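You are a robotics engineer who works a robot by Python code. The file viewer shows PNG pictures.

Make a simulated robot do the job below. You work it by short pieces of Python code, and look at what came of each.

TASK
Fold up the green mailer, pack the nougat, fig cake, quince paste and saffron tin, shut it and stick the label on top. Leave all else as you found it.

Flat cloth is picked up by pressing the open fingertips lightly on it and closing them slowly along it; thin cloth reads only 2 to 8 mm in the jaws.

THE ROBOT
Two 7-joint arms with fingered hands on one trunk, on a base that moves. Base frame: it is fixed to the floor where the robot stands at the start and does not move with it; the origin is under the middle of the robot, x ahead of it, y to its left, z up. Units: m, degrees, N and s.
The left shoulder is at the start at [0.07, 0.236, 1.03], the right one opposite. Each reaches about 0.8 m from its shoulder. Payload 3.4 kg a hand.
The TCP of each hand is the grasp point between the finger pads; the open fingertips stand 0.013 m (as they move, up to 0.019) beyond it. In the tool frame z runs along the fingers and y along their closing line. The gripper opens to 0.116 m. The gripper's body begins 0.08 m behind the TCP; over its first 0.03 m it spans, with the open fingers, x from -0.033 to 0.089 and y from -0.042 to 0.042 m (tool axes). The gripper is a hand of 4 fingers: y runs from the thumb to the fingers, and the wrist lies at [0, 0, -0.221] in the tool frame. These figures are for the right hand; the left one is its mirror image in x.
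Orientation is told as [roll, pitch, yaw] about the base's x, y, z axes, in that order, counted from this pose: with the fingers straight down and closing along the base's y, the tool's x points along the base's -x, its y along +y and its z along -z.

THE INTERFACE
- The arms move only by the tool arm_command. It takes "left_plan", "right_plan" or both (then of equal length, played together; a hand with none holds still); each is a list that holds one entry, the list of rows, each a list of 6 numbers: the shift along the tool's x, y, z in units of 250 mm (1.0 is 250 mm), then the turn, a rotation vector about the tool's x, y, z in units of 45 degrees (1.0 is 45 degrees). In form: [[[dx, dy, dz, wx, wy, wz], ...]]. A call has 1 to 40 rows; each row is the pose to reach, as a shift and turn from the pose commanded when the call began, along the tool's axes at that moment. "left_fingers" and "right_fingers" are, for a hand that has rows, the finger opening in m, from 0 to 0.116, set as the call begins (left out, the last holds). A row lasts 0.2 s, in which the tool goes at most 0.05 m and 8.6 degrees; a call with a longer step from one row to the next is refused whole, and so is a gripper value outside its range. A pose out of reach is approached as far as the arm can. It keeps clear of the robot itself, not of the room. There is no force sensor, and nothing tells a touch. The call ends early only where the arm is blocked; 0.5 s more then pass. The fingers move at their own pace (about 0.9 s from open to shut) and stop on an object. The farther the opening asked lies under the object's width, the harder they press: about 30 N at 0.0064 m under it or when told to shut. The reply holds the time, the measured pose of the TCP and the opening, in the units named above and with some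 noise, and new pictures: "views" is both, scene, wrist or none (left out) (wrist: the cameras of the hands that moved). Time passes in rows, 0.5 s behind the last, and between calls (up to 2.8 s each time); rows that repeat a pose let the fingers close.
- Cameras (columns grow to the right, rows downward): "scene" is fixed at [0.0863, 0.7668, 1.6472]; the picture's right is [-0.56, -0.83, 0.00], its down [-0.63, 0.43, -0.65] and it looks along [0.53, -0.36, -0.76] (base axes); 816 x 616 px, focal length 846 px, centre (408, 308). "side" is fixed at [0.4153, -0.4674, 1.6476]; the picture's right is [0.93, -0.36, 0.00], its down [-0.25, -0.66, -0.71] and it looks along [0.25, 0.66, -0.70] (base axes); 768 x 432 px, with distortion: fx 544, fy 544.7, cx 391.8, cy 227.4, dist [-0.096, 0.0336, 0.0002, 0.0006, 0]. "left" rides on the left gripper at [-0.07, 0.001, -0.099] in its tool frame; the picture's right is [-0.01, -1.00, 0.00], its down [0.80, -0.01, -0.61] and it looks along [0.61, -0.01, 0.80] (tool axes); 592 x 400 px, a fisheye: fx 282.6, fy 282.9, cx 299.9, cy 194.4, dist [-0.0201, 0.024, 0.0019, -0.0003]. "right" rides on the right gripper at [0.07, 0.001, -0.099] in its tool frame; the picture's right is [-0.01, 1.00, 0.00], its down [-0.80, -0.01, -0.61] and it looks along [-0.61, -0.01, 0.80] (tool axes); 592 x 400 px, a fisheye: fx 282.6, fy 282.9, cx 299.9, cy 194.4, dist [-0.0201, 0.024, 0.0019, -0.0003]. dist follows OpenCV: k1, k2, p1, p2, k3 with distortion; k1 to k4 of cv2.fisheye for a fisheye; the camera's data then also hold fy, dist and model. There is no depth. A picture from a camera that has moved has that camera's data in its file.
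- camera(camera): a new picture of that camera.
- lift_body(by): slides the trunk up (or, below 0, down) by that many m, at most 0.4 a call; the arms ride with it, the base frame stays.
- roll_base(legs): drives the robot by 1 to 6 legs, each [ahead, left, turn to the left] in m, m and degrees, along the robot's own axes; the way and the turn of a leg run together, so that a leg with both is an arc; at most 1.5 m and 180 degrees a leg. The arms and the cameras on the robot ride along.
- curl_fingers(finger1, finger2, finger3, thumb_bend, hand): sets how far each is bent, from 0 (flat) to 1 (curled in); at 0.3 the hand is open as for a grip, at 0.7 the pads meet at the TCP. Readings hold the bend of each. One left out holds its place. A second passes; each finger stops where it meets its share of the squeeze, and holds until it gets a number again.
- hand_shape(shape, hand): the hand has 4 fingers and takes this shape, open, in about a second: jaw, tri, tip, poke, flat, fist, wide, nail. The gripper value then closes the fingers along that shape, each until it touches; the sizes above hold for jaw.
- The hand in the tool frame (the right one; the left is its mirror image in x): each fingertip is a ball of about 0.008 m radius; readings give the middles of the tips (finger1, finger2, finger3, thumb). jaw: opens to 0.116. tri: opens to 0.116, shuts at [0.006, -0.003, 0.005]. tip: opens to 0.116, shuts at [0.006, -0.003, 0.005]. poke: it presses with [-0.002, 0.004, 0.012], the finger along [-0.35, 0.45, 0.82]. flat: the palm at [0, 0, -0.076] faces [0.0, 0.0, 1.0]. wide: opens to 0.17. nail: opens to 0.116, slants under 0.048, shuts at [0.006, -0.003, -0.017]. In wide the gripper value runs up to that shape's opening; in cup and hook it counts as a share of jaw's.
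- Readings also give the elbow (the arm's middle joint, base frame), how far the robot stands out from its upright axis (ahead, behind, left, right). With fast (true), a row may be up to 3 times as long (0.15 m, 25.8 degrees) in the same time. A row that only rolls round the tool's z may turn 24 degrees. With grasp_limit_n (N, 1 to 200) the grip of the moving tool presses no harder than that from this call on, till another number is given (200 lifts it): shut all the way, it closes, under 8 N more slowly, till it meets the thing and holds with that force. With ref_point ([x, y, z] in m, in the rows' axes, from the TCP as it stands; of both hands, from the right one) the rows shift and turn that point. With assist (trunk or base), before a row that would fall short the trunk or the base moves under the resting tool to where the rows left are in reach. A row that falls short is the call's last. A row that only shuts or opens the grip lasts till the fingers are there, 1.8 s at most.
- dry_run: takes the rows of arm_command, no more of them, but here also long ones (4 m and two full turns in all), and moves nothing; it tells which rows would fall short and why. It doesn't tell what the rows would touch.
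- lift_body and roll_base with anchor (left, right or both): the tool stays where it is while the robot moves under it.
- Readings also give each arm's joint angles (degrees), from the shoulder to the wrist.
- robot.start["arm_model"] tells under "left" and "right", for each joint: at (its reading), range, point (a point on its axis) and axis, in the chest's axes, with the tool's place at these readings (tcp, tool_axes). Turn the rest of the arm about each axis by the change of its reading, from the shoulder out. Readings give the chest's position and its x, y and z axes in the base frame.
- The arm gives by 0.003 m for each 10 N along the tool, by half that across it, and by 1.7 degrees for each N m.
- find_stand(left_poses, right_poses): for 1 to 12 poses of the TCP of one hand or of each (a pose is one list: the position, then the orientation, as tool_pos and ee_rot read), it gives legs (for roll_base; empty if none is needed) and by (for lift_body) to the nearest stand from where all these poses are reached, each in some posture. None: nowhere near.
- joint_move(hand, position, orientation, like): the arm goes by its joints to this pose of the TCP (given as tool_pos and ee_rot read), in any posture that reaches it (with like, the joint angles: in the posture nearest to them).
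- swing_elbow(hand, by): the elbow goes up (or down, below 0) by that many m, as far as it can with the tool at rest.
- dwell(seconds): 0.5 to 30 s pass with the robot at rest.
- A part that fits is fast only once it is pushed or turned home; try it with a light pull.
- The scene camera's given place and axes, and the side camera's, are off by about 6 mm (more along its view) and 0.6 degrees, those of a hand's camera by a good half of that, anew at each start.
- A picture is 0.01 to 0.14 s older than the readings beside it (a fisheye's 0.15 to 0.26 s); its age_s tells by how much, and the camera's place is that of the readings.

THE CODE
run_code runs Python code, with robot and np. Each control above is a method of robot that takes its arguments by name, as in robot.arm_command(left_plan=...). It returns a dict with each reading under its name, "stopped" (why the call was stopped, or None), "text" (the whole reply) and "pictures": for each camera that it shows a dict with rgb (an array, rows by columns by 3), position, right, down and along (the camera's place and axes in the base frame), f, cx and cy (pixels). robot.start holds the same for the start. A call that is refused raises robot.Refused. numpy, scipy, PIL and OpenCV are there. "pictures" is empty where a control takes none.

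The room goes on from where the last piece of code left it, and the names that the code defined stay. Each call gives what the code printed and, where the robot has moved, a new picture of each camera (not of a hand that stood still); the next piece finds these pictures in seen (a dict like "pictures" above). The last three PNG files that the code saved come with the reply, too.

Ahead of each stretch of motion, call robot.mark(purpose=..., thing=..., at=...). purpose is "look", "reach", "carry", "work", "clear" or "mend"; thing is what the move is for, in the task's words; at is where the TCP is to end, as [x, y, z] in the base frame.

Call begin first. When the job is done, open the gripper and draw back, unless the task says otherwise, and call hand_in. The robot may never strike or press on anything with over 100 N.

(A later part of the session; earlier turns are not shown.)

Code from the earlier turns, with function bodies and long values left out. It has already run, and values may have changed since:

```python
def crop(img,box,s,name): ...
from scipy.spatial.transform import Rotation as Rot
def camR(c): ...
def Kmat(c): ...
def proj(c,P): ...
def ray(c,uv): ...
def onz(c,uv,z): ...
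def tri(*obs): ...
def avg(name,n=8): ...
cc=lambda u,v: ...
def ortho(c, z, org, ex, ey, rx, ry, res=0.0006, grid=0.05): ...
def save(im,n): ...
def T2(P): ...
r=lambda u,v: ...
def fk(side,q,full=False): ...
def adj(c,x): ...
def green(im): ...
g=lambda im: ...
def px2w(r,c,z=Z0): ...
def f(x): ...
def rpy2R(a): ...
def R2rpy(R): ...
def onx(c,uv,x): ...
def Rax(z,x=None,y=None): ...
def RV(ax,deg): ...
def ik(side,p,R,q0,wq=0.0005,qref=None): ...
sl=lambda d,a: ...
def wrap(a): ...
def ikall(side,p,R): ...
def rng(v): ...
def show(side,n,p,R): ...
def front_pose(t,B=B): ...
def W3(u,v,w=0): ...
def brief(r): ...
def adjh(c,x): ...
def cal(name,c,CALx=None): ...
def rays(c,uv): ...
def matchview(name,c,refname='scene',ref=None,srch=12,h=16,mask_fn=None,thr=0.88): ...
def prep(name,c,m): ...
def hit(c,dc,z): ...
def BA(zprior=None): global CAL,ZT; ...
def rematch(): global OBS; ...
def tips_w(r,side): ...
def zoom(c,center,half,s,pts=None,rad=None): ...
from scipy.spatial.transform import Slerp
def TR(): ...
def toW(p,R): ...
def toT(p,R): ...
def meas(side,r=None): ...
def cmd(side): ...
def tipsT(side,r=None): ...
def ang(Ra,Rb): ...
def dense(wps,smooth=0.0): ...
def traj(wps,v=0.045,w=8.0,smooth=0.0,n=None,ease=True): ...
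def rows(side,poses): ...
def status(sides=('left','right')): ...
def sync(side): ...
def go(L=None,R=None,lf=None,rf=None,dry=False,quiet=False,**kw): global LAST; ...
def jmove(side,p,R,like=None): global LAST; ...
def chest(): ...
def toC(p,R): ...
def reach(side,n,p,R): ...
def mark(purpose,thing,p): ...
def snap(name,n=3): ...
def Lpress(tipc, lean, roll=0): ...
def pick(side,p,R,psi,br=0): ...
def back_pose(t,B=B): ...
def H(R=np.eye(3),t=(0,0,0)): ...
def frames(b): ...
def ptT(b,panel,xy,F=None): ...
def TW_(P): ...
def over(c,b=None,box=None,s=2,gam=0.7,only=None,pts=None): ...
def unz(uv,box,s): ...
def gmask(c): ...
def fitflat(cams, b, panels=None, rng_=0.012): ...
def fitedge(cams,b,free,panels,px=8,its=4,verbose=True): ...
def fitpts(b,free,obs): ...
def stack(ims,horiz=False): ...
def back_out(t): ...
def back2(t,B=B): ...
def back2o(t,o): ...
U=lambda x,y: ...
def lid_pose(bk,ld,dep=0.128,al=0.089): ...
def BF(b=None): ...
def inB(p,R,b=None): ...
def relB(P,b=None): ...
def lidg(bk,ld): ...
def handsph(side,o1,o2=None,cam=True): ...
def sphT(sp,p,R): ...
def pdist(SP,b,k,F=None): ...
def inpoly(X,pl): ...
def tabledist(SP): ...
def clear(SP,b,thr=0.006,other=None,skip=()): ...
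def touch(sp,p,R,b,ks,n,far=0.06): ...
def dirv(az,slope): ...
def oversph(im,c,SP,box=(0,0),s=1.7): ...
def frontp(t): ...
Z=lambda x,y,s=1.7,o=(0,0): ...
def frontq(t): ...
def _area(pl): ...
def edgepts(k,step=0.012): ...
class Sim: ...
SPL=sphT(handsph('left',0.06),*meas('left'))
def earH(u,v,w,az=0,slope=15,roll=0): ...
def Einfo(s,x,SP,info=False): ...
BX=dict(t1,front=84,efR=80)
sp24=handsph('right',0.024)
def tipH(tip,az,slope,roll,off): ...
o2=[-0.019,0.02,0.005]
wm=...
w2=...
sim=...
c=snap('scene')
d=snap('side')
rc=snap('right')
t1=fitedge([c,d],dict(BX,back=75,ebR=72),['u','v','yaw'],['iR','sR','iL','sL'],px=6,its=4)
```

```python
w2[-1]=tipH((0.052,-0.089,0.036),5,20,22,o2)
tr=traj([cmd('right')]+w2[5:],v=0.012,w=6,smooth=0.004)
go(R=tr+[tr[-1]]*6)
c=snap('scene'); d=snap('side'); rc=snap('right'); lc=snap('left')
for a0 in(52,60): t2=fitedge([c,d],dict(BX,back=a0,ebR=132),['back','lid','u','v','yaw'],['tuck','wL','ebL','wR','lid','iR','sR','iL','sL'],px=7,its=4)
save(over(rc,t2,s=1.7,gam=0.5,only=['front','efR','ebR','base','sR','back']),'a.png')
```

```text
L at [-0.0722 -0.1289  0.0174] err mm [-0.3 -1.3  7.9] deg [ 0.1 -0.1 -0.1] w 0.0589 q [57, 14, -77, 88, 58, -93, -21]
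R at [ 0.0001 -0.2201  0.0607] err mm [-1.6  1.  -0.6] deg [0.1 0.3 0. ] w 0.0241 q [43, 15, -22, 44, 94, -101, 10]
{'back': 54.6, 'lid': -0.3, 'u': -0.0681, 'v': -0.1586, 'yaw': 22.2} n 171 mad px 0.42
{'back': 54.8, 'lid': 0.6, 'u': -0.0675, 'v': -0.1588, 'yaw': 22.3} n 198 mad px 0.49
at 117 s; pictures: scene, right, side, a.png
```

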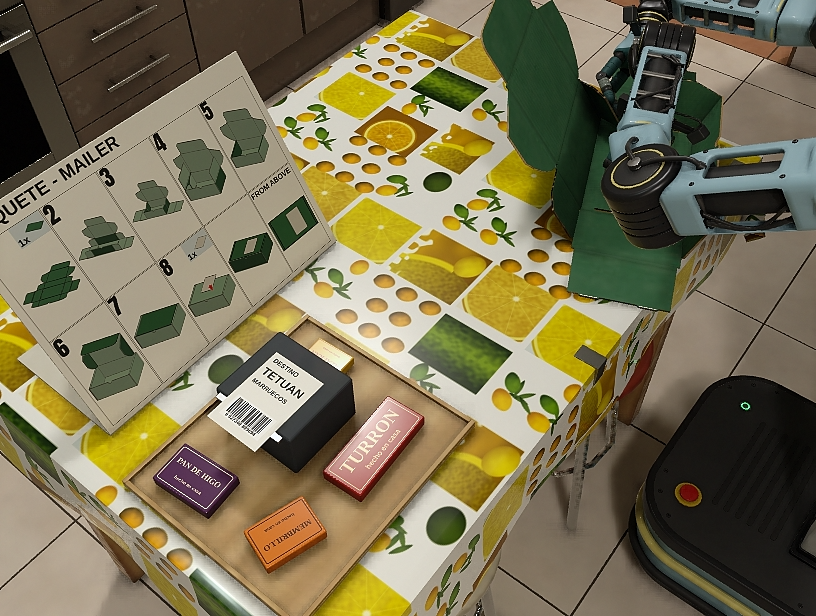

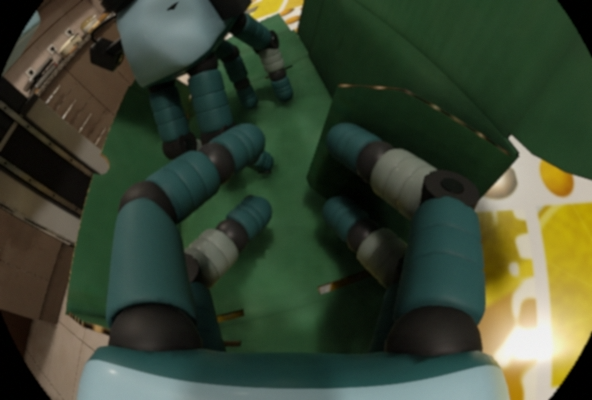

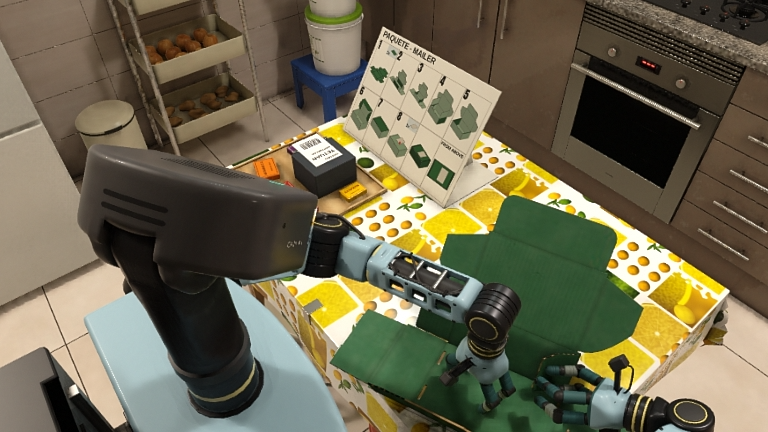

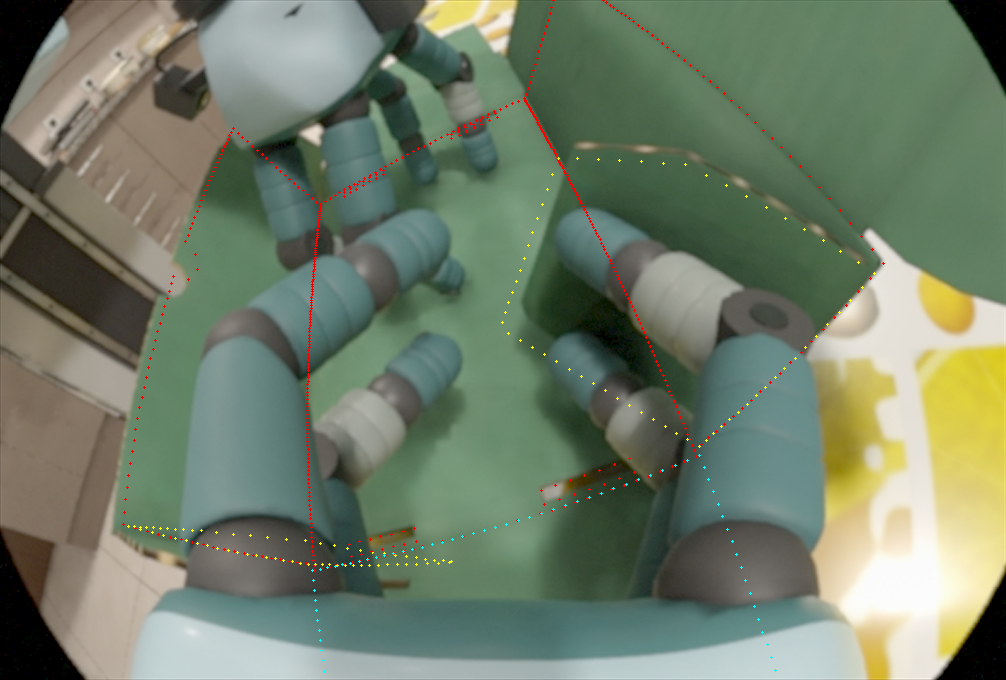

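```python
import os
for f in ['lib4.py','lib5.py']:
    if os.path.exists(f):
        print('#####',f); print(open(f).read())
print(BX)
status()
```

```text
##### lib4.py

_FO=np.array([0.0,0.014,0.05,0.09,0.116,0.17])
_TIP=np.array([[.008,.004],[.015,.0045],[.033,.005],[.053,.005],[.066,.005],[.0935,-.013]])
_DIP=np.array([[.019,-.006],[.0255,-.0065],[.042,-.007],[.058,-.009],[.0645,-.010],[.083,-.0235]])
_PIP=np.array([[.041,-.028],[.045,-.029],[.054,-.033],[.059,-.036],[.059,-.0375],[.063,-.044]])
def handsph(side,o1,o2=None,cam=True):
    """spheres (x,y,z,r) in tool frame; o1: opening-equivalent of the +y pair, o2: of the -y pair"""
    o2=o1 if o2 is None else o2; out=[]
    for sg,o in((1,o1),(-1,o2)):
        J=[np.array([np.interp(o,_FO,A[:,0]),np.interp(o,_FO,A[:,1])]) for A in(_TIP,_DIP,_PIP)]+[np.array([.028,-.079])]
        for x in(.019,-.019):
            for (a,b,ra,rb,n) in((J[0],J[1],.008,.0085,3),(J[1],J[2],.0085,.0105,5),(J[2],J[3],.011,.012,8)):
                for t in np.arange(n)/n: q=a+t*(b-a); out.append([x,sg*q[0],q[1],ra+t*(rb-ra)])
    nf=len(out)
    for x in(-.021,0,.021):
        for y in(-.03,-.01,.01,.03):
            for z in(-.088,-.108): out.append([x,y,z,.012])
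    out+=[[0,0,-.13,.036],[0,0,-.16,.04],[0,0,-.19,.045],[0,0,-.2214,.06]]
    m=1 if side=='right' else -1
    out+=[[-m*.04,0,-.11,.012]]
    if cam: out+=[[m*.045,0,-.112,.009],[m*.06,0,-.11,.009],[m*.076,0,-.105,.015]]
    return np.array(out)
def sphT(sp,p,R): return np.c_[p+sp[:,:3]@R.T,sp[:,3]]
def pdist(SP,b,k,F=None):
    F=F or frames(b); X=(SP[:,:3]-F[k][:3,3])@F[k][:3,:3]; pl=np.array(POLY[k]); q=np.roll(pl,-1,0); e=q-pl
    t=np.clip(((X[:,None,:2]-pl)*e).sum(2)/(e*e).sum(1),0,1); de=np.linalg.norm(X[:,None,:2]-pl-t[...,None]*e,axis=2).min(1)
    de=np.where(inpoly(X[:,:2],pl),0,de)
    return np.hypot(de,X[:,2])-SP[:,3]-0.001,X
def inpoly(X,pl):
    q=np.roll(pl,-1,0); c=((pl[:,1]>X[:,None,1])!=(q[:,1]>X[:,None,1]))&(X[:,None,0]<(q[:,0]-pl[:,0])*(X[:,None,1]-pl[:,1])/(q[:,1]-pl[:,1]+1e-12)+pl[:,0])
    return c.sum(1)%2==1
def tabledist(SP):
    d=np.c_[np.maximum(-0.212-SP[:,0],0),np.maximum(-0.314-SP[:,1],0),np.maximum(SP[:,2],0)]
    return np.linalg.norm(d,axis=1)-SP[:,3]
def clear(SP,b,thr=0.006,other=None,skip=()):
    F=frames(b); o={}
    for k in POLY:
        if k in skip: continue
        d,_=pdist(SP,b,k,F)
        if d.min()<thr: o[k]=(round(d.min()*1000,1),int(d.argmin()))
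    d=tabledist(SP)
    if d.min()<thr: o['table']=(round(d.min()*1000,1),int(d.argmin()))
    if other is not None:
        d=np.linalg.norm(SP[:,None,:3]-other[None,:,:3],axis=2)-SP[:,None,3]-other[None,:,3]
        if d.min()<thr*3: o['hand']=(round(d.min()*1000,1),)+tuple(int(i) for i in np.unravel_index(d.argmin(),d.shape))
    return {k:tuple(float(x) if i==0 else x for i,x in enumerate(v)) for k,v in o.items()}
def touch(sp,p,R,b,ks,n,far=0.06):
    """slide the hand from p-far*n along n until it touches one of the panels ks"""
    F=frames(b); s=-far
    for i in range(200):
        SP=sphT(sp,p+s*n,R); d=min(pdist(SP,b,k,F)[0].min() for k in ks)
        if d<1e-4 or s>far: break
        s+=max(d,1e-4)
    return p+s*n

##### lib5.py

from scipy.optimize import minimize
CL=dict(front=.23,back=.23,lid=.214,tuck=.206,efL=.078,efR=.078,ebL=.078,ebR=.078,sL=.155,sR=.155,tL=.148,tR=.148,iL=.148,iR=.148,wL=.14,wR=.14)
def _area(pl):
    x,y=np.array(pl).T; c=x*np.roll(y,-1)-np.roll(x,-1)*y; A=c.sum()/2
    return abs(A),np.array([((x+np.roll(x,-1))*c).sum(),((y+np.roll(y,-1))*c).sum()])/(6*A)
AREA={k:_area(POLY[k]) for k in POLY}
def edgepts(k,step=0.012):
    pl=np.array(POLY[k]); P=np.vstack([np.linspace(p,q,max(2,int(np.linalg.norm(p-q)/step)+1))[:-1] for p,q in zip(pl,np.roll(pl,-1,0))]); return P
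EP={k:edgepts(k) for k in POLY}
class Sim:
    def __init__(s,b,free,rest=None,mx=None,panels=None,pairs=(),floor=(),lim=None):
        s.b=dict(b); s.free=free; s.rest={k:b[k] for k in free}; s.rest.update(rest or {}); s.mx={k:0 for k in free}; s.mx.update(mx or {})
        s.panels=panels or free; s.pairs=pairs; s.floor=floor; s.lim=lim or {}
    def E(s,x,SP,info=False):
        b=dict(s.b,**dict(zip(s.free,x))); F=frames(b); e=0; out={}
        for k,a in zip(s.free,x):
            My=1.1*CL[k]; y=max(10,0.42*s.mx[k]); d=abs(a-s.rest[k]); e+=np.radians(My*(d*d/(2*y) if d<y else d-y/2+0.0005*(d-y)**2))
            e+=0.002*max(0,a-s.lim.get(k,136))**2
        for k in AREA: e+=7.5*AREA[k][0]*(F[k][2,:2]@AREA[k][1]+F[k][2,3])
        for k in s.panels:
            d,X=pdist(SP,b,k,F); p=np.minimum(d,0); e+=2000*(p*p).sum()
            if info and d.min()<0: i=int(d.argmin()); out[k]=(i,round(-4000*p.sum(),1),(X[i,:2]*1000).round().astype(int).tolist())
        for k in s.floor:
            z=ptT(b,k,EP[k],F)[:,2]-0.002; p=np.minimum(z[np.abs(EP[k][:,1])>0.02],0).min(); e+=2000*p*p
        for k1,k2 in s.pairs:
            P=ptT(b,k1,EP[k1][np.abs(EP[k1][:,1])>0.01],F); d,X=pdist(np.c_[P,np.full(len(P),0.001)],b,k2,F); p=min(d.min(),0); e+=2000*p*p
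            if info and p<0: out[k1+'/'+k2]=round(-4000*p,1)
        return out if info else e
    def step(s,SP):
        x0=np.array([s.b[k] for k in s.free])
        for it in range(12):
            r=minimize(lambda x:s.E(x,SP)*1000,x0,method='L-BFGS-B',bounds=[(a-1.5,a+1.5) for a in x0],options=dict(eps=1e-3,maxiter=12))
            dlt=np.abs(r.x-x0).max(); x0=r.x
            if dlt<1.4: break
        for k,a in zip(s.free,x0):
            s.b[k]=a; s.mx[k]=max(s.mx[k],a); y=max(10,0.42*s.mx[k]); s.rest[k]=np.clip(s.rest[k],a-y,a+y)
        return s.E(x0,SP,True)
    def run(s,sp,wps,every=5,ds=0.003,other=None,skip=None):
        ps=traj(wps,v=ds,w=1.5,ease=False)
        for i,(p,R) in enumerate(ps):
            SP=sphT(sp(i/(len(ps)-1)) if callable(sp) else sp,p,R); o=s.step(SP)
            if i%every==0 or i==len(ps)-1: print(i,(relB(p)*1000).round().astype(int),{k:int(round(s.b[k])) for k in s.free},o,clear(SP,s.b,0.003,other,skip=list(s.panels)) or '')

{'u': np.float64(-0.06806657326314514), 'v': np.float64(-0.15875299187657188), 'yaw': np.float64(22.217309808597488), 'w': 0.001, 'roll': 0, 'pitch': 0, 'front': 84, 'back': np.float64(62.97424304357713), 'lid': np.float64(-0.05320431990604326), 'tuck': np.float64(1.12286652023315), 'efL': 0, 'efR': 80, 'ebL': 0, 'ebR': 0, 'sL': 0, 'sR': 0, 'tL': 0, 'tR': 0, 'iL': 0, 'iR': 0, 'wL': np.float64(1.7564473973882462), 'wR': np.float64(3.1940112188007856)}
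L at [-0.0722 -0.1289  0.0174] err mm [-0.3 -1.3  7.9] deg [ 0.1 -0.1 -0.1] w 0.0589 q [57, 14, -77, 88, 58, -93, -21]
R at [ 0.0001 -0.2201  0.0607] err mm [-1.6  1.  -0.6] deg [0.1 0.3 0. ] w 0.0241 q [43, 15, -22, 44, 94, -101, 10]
at 117 s; pictures: none, as the robot has not moved
```

```python
cs=snap('scene',3); cd=snap('side',3); cl=snap('left',2); cr=snap('right',2)
b=dict(BX,back=55,ebR=135)
save(over(cs,None,None,1.5),'a.png') if False else None
import inspect
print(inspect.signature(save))
from PIL import Image
Image.fromarray(over(cs,None,None,1.6)).save('a.png')
Image.fromarray(over(cd,None,None,1.8)).save('b.png')
Image.fromarray(stack([over(cl,None,None,1.5),over(cr,None,None,1.5)])).save('c.png')
```

```text
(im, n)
at 117 s; pictures: a.png, b.png, c.png
```

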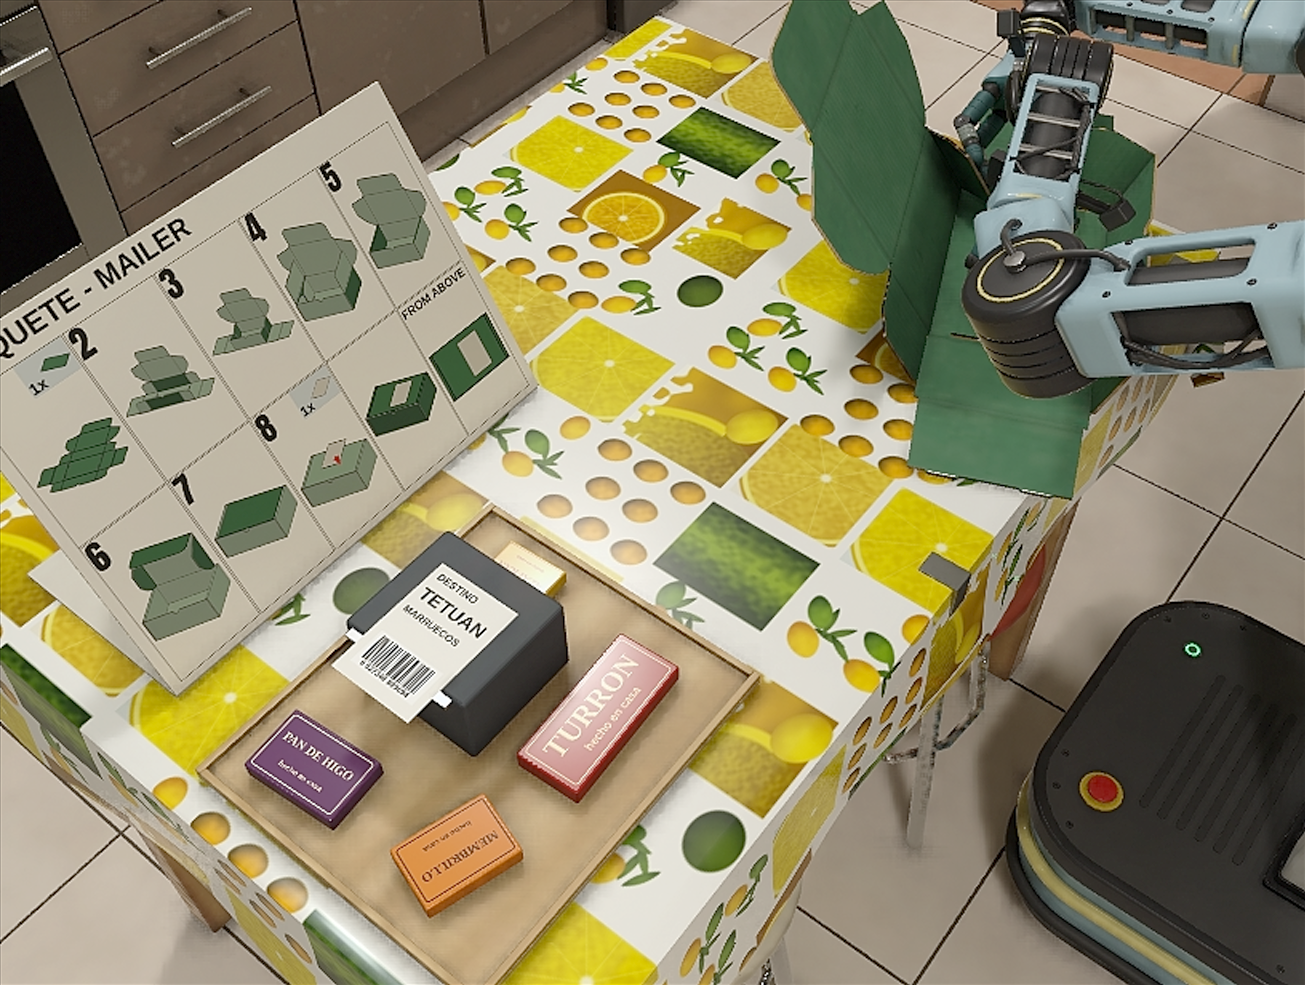

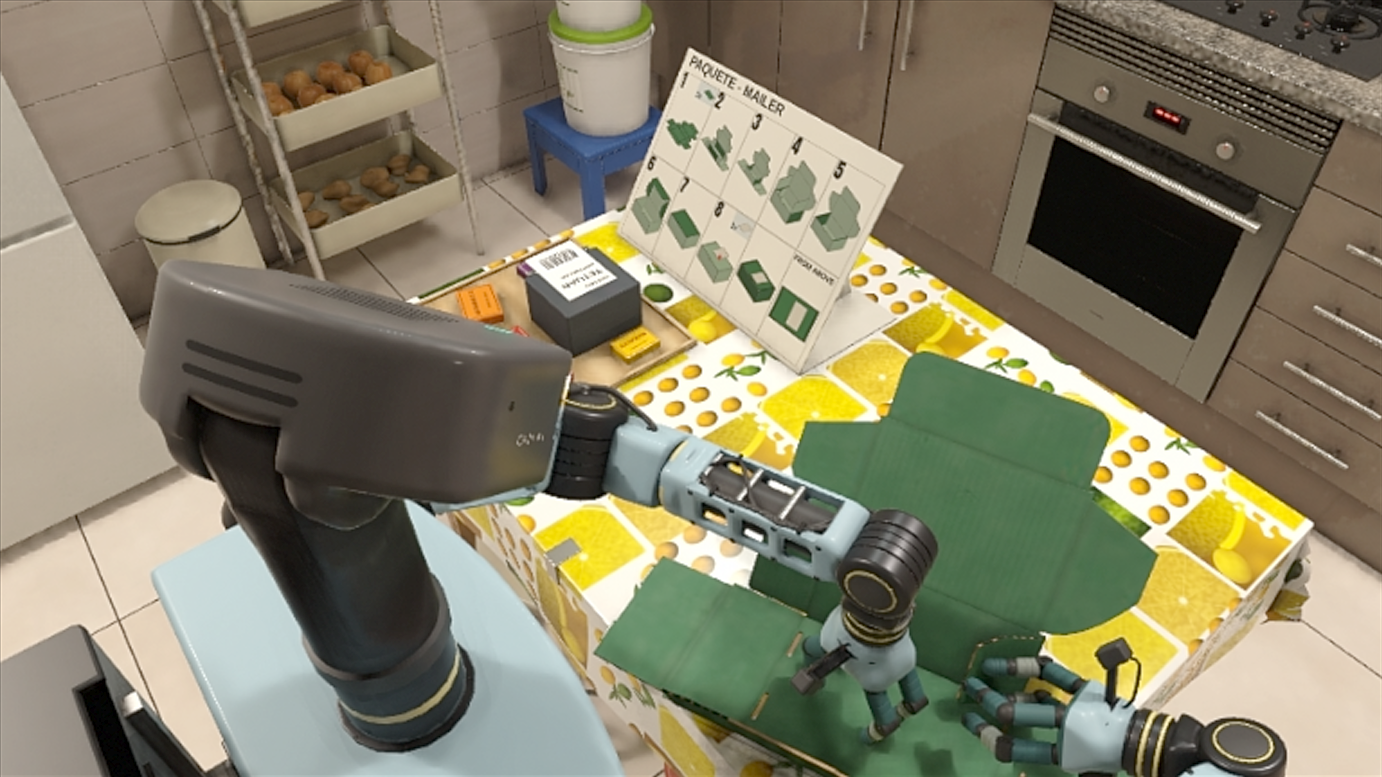

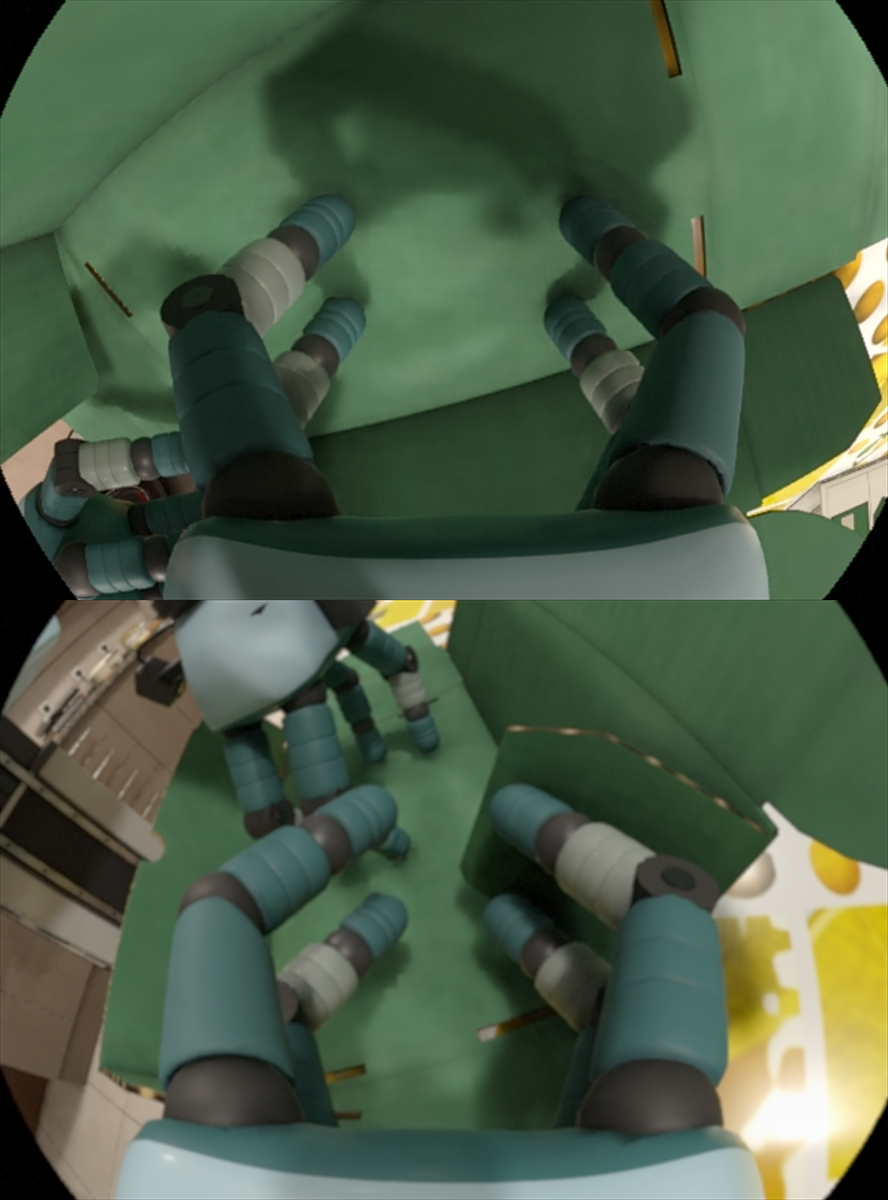

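```python
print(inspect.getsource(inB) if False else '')
p0,R0=cmd('right'); print(relB(p0))
pv,Rv=inB([0.030,-0.122,0.125],Rax([0,0,-1],x=[-1,0,0]))
sl=Slerp([0,1],Rot.from_matrix([R0,Rv])); print('turn',ang(R0,Rv))
def Bp(u,v,w): return inB([u,v,w],np.eye(3))[0]
wR=[(p0,R0),(Bp(0.038,-0.150,0.085),sl(0.03).as_matrix()),(Bp(0.030,-0.155,0.130),sl(0.45).as_matrix()),(pv,Rv)]
tr=traj(wR,v=0.03,w=8,smooth=0.012); print(len(tr))
SL=sphT(handsph('left',0.09),*meas('left'))
b=dict(BX,ebR=82)
for p,R in tr: print((relB(p)*1000).round(), clear(sphT(handsph('right',0.024),p,R),b,0.006,SL))
go(R=tr,dry=True)
reach('right','v',pv,Rv)
```

```text
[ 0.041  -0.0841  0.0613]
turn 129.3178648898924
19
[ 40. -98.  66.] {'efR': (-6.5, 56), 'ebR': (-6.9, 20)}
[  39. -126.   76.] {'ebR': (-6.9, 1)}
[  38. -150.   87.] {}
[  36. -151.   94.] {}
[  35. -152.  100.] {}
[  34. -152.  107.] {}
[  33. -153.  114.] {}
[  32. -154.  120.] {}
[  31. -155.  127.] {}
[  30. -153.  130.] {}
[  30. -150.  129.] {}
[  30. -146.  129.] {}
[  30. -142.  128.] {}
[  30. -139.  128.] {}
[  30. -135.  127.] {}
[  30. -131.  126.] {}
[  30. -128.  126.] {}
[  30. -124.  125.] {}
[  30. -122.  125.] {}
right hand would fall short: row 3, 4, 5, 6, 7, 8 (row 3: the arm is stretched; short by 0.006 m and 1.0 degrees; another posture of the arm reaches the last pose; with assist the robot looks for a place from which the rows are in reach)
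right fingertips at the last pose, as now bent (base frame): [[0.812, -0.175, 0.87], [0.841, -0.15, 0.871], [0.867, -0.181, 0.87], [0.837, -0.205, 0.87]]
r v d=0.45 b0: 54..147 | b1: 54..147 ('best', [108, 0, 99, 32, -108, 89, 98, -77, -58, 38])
at 117 s; pictures: scene, side
```

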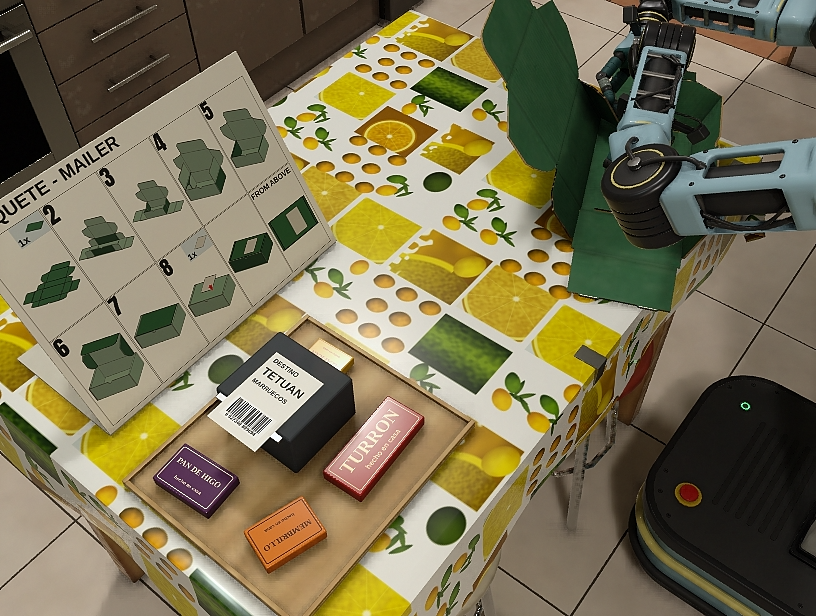

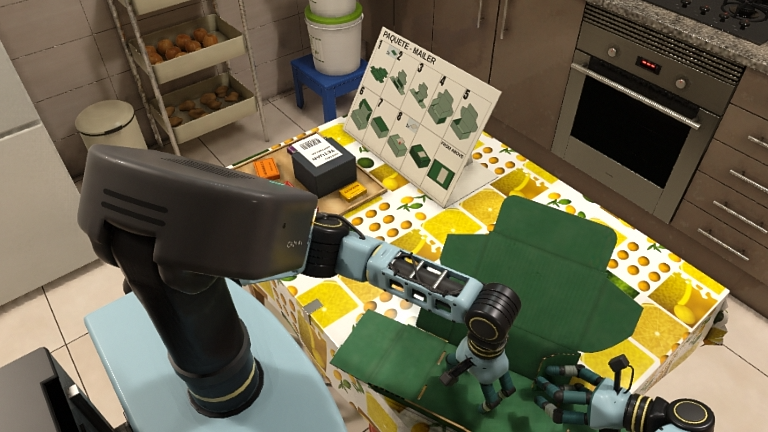

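```python
wR=[(p0,R0),(Bp(0.036,-0.142,0.088),sl(0.12).as_matrix()),(Bp(0.030,-0.150,0.125),sl(0.5).as_matrix()),(pv,Rv)]
tr=traj(wR,v=0.02,w=8,smooth=0.012); print(len(tr))
def wd(side,p,R):
    sh=np.array([-0.43,0.116 if side=='left' else -0.356,0.38]); return np.linalg.norm(p-0.2214*R[:,2]-sh)
for p,R in tr: print((relB(p)*1000).round(), round(wd('right',p,R),3), clear(sphT(handsph('right',0.024),p,R),b,0.006,SL))
go(R=tr,dry=True)
sol=ikall('right',*toC(pv,Rv)); print(type(sol),len(sol)); print(sol[:3] if isinstance(sol,list) else sol)
for j in robot.start['arm_model']['right']['joints']: print(j['range'])
```

```text
19
[ 40. -93.  65.] 0.557 {'efR': (-6.1, 57), 'ebR': (-7.1, 6)}
[  39. -110.   73.] 0.565 {'efR': (-0.5, 54), 'ebR': (-8.1, 4)}
[  37. -128.   81.] 0.573 {'ebR': (-7.7, 1)}
[  36. -142.   90.] 0.58 {'ebR': (1.8, 0)}
[  35. -144.   96.] 0.581 {}
[  34. -145.  101.] 0.58 {}
[  33. -146.  107.] 0.578 {}
[  32. -147.  113.] 0.574 {}
[  31. -149.  119.] 0.569 {}
[  30. -150.  124.] 0.562 {}
[  30. -147.  125.] 0.553 {}
[  30. -144.  125.] 0.543 {}
[  30. -140.  125.] 0.531 {}
[  30. -137.  125.] 0.518 {}
[  30. -134.  125.] 0.504 {}
[  30. -130.  125.] 0.489 {}
[  30. -127.  125.] 0.473 {}
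[  30. -124.  125.] 0.456 {}
[  30. -122.  125.] 0.447 {}
right hand would fall short: row 4, 5, 6, 7 (row 4: the arm is stretched; short by 0.007 m and 3.0 degrees; another posture of the arm reaches the last pose; with assist the robot looks for a place from which the rows are in reach)
right fingertips at the last pose, as now bent (base frame): [[0.812, -0.175, 0.87], [0.841, -0.15, 0.871], [0.867, -0.181, 0.87], [0.837, -0.205, 0.87]]
<class 'tuple'> 2
(array([[-180.    ,    0.    ,  132.8847, ...,    0.2861,   -0.1975,    0.1634],
       [-177.    ,    0.    ,  133.2901, ...,    0.284 ,   -0.1883,    0.1637],
       [-174.    ,    0.    ,  133.6217, ...,    0.2819,   -0.1791,    0.1636],
       ...,
       [ 171.    ,    3.    ,  -48.7718, ...,    0.2922,   -0.2248,    0.1593],
       [ 174.    ,    3.    ,  -48.1462, ...,    0.2902,   -0.2157,    0.1611],
       [ 177.    ,    3.    ,  -47.5941, ...,    0.2882,   -0.2066,    0.1625]], shape=(480, 13)), np.float64(0.4536928371221573))
Traceback (most recent call last):
  File "code74", line 8, in <module>
    for j in robot.start['arm_model']['right']['joints']: print(j['range'])
             ~~~~~~~~~~~~~~~~~~~~~~~~~~~~~~~~~^^^^^^^^^^
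KeyError: 'joints'
at 117 s; pictures: scene, side
```

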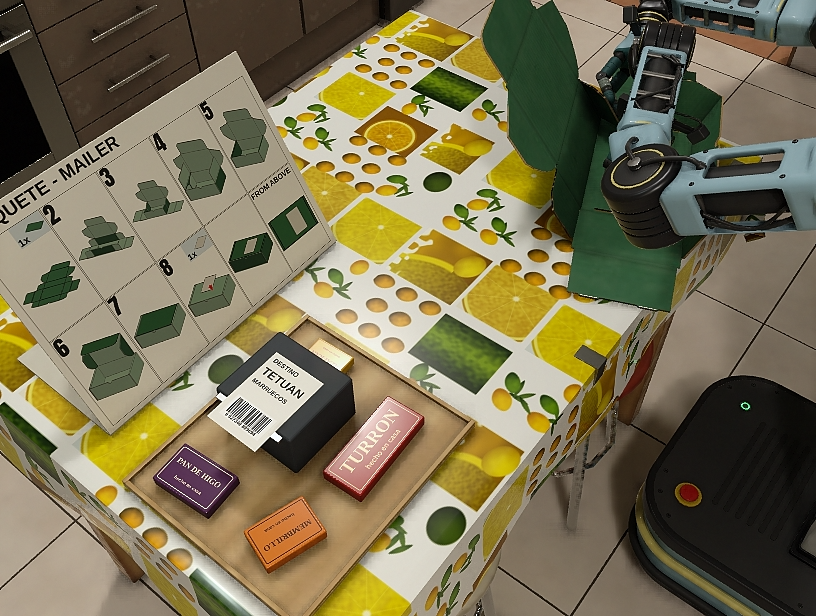

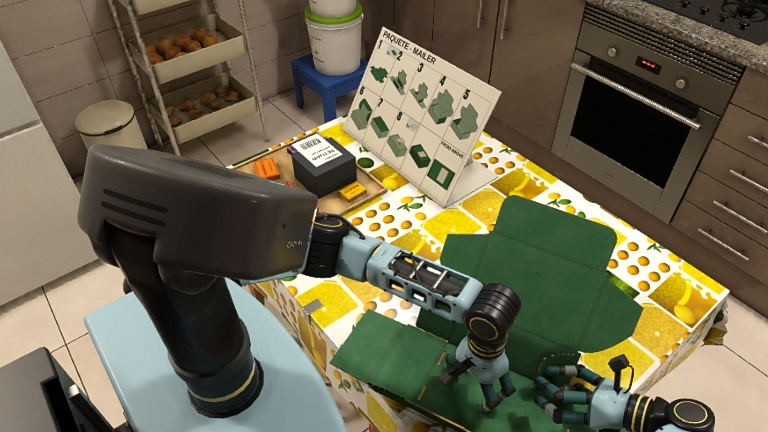

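```python
def RB(R): return inB([0,0,0],R)[1]
def Rright(slope,roll,az=0): # right hand pointing +v, camera up at roll 0
    z=dirv(az,slope); x0=np.array([0,np.sin(np.radians(slope)),np.cos(np.radians(slope))]); R=Rax(z,x=x0); return RB(R@RV([0,0,1],roll))
print(ang(Rright(20,0),R0),ang(Rright(90,90),Rv),ang(Rright(90,-90),Rv))
sg=1 if ang(Rright(90,90),Rv)<1 else -1
print((RB(np.eye(3)).T@R0).round(2))
wR=[(p0,R0),(Bp(0.034,-0.140,0.090),Rright(36,0)),(Bp(0.028,-0.142,0.125),Rright(62,sg*25)),(pv,Rv)]
tr=traj(wR,v=0.02,w=8,smooth=0.012); print(len(tr))
for p,R in tr: print((relB(p)*1000).round(), round(wd('right',p,R),3), clear(sphT(handsph('right',0.024),p,R),b,0.006,SL))
go(R=tr,dry=True)
print(robot.start['arm_model']['right'].keys())
```

```text
24.16551870902705 180.0 1.3902534241599784e-14
[[ 0.4   0.91  0.08]
 [ 0.28 -0.21  0.94]
 [ 0.87 -0.35 -0.34]]
18
[ 40. -92.  65.] 0.553 {'efR': (-6.7, 57), 'ebR': (-8.5, 7)}
[  38. -107.   73.] 0.552 {'efR': (-3.2, 54), 'ebR': (-8.2, 18)}
[  36. -122.   81.] 0.55 {'ebR': (-3.5, 3)}
[  34. -137.   88.] 0.546 {'ebR': (0.4, 0)}
[  33. -140.   96.] 0.536 {}
[  32. -141.  104.] 0.524 {}
[  30. -141.  112.] 0.51 {}
[  29. -142.  120.] 0.496 {}
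[  28. -141.  125.] 0.485 {}
[  28. -139.  125.] 0.485 {}
[  29. -137.  125.] 0.484 {}
[  29. -134.  125.] 0.481 {}
[  29. -132.  125.] 0.478 {}
[  29. -130.  125.] 0.473 {}
[  29. -128.  125.] 0.467 {}
[  30. -125.  125.] 0.46 {}
[  30. -123.  125.] 0.452 {}
[  30. -122.  125.] 0.447 {}
every row is in reach
right fingertips at the last pose, as now bent (base frame): [[0.812, -0.175, 0.87], [0.841, -0.15, 0.871], [0.867, -0.181, 0.87], [0.837, -0.205, 0.87]]
dict_keys(['at', 'range', 'point', 'axis', 'slides', 'tcp', 'tool_axes'])
at 117 s; pictures: scene, side
```

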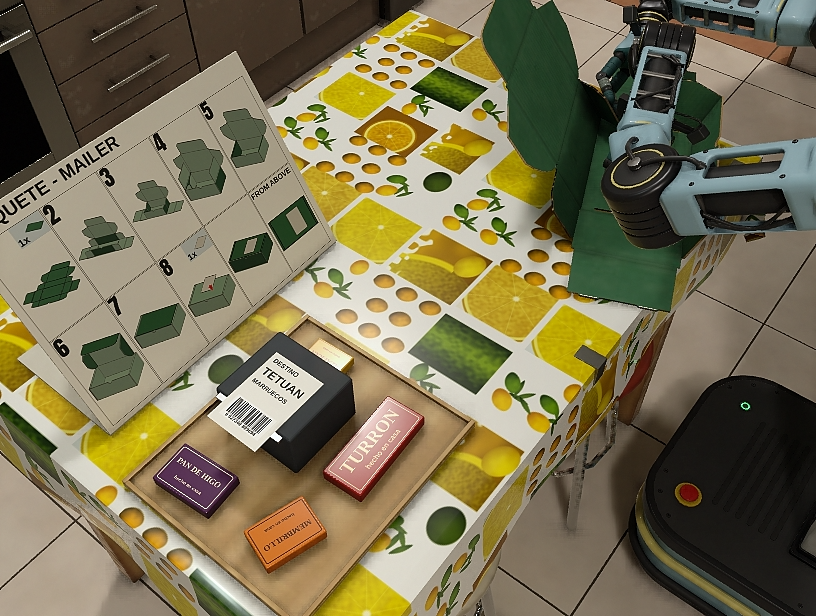

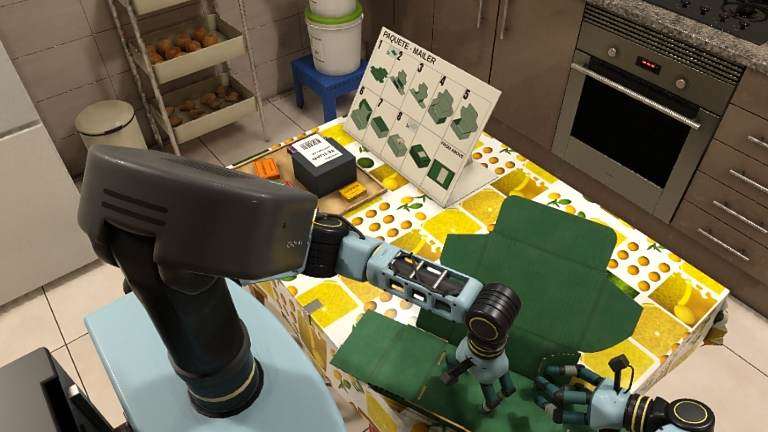

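```python
mark('reach','green mailer (right ears)',pv)
go(R=tr)
cs=snap('scene',3); cd=snap('side',3); cl=snap('left',2); cr=snap('right',3)
b=dict(BX,ebR=80)
save(over(cr,b,None,2,only=['ebR','efR','base','back','front','sR']),'a')
save(stack([over(cs,b,(480,0,816,330),2.2),over(cd,b,(400,180,768,432),2.4)],True),'b')
save(over(cl,b,None,2,only=['ebR','efR','base','back','front']),'c')
```

```text
L at [-0.0717 -0.1285  0.0177] err mm [ 0.2 -1.   8.2] deg [-35.  -69.2 -81.7] w 0.0589 q [57, 14, -77, 88, 58, -93, -21]
R at [ 0.006  -0.2598  0.1248] err mm [ 0.2  0.6 -0.2] deg [  4.1  77.8 -81.7] w 0.0242 q [66, 30, -63, 89, 69, -103, -61]
Traceback (most recent call last):
  File "code76", line 5, in <module>
    save(over(cr,b,None,2,only=['ebR','efR','base','back','front','sR']),'a')
    ~~~~^^^^^^^^^^^^^^^^^^^^^^^^^^^^^^^^^^^^^^^^^^^^^^^^^^^^^^^^^^^^^^^^^^^^^
  File "code3", line 17, in save
    def save(im,n): Image.fromarray(im).save(n)
                    ~~~~~~~~~~~~~~~~~~~~~~~~^^^
ValueError: unknown file extension:
at 121 s; pictures: scene, right, side
```

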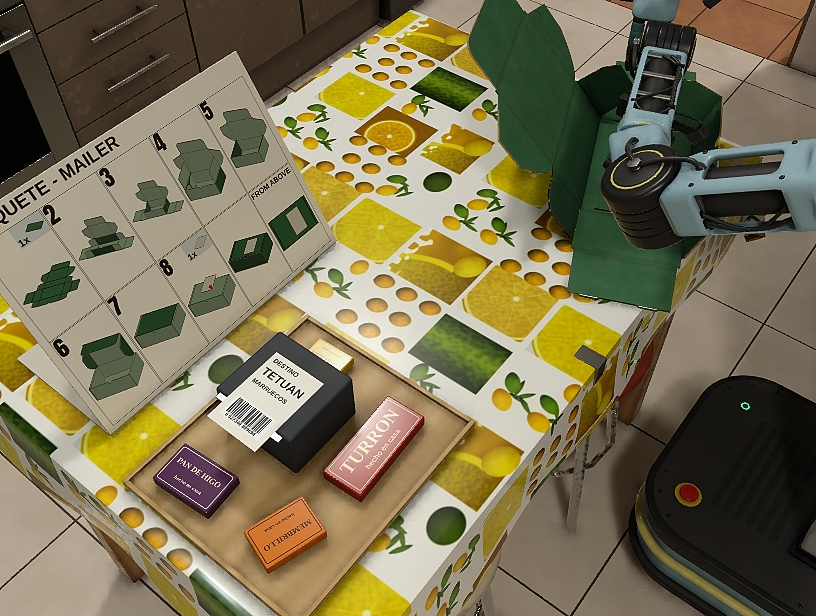

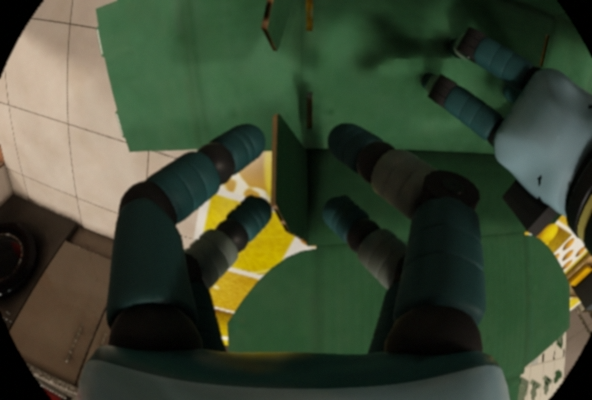

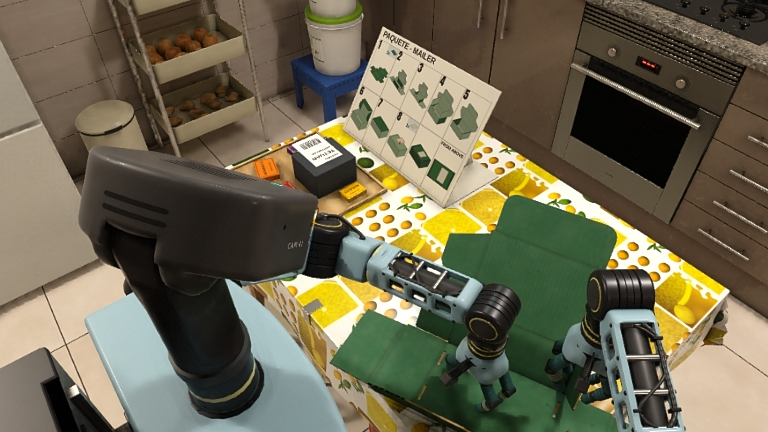

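```python
import types,builtins
def names(co):
    s=set(co.co_names)
    for k in co.co_consts:
        if isinstance(k,types.CodeType): s|=names(k)
    return s
G_=globals(); used={}
for n,f in list(G_.items()):
    if isinstance(f,types.FunctionType) and f.__globals__ is G_:
        for x in names(f.__code__):
            if x in G_ and not isinstance(G_[x],(types.ModuleType,types.FunctionType,type)): used.setdefault(x,[]).append(n)
for k,v in used.items(): print(k,v[:6])
R0=np.diag([-1.,1,-1]); status()
cs=snap('scene',3); cd=snap('side',3); cl=snap('left',2); cr=snap('right',3)
b=dict(BX,ebR=80)
save(over(cr,b,None,2,only=['ebR','efR','base','back','front','sR']),'a.png')
save(stack([over(cs,b,(480,0,816,330),2.2),over(cd,b,(400,180,768,432),2.4)],True),'b.png')
save(over(cl,b,None,2,only=['ebR','efR','base','back','front']),'c.png')
```

```text
robot ['avg', 'go', 'jmove', 'mark']
O ['T2', 'px2w', 'W3', 'matchview', 'TW_']
ex ['T2', 'px2w', 'W3', 'matchview', 'TR']
ey ['T2', 'px2w', 'W3', 'matchview', 'TR']
AM ['fk', 'ik']
res ['px2w']
r_ ['px2w', 'ik', 'W3', 'BA', 'zoom', 'traj']
ry ['px2w']
rx ['px2w']
R0 ['rpy2R', 'R2rpy']
x ['ik', 'BA', 'fitflat', 'fitedge', 'fitpts']
_d ['ikall']
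WL ['ikall']
_q4 ['ikall']
LO ['ikall']
HI ['ikall']
RT0 ['ikall']
FO ['ikall']
PSI ['ikall']
EO ['ikall']
ZT ['W3', 'matchview', 'BA', 'toT', 'tipsT', 'TW_']
CAL ['cal', 'BA']
SC0 ['matchview', 'prep', 'BA']
OBS ['BA', 'rematch']
EXTRA ['BA']
SD0 ['rematch']
M ['rematch']
VIEWS ['rematch']
LAST ['meas', 'tipsT', 'status', 'go', 'jmove', 'chest']
CMD ['cmd', 'sync', 'go', 'jmove']
LOG ['go']
ST ['frames']
WL_ ['frames']
WB ['frames']
HW ['frames']
LL ['frames']
HS ['frames']
WE ['frames']
HB ['frames']
POLY ['over', 'fitflat', 'fitedge', 'pdist', 'clear', 'edgepts']
SLOT ['over']
bx ['U']
B ['back_out']
BX ['lid_pose', 'BF', 'inB', 'relB', 'lidg', 'frontp']
Gl ['lidg']
_DIP ['handsph']
_FO ['handsph']
_PIP ['handsph']
_TIP ['handsph']
spR0 ['frontp', 'frontq']
mx ['_E']
EP ['_E']
AREA ['_E']
b ['_E', 'Einfo']
CL ['_E']
pairs ['_E']
L at [-0.0717 -0.1285  0.0177] err mm [ 0.2 -1.   8.2] deg [ 0.1 -0.1  0. ] w 0.0589 q [57, 14, -77, 88, 58, -93, -21]
R at [ 0.006  -0.2598  0.1248] err mm [ 0.2  0.6 -0.2] deg [-0.   0.3 -0. ] w 0.0242 q [66, 30, -63, 89, 69, -103, -61]
at 121 s; pictures: a.png, b.png, c.png
```

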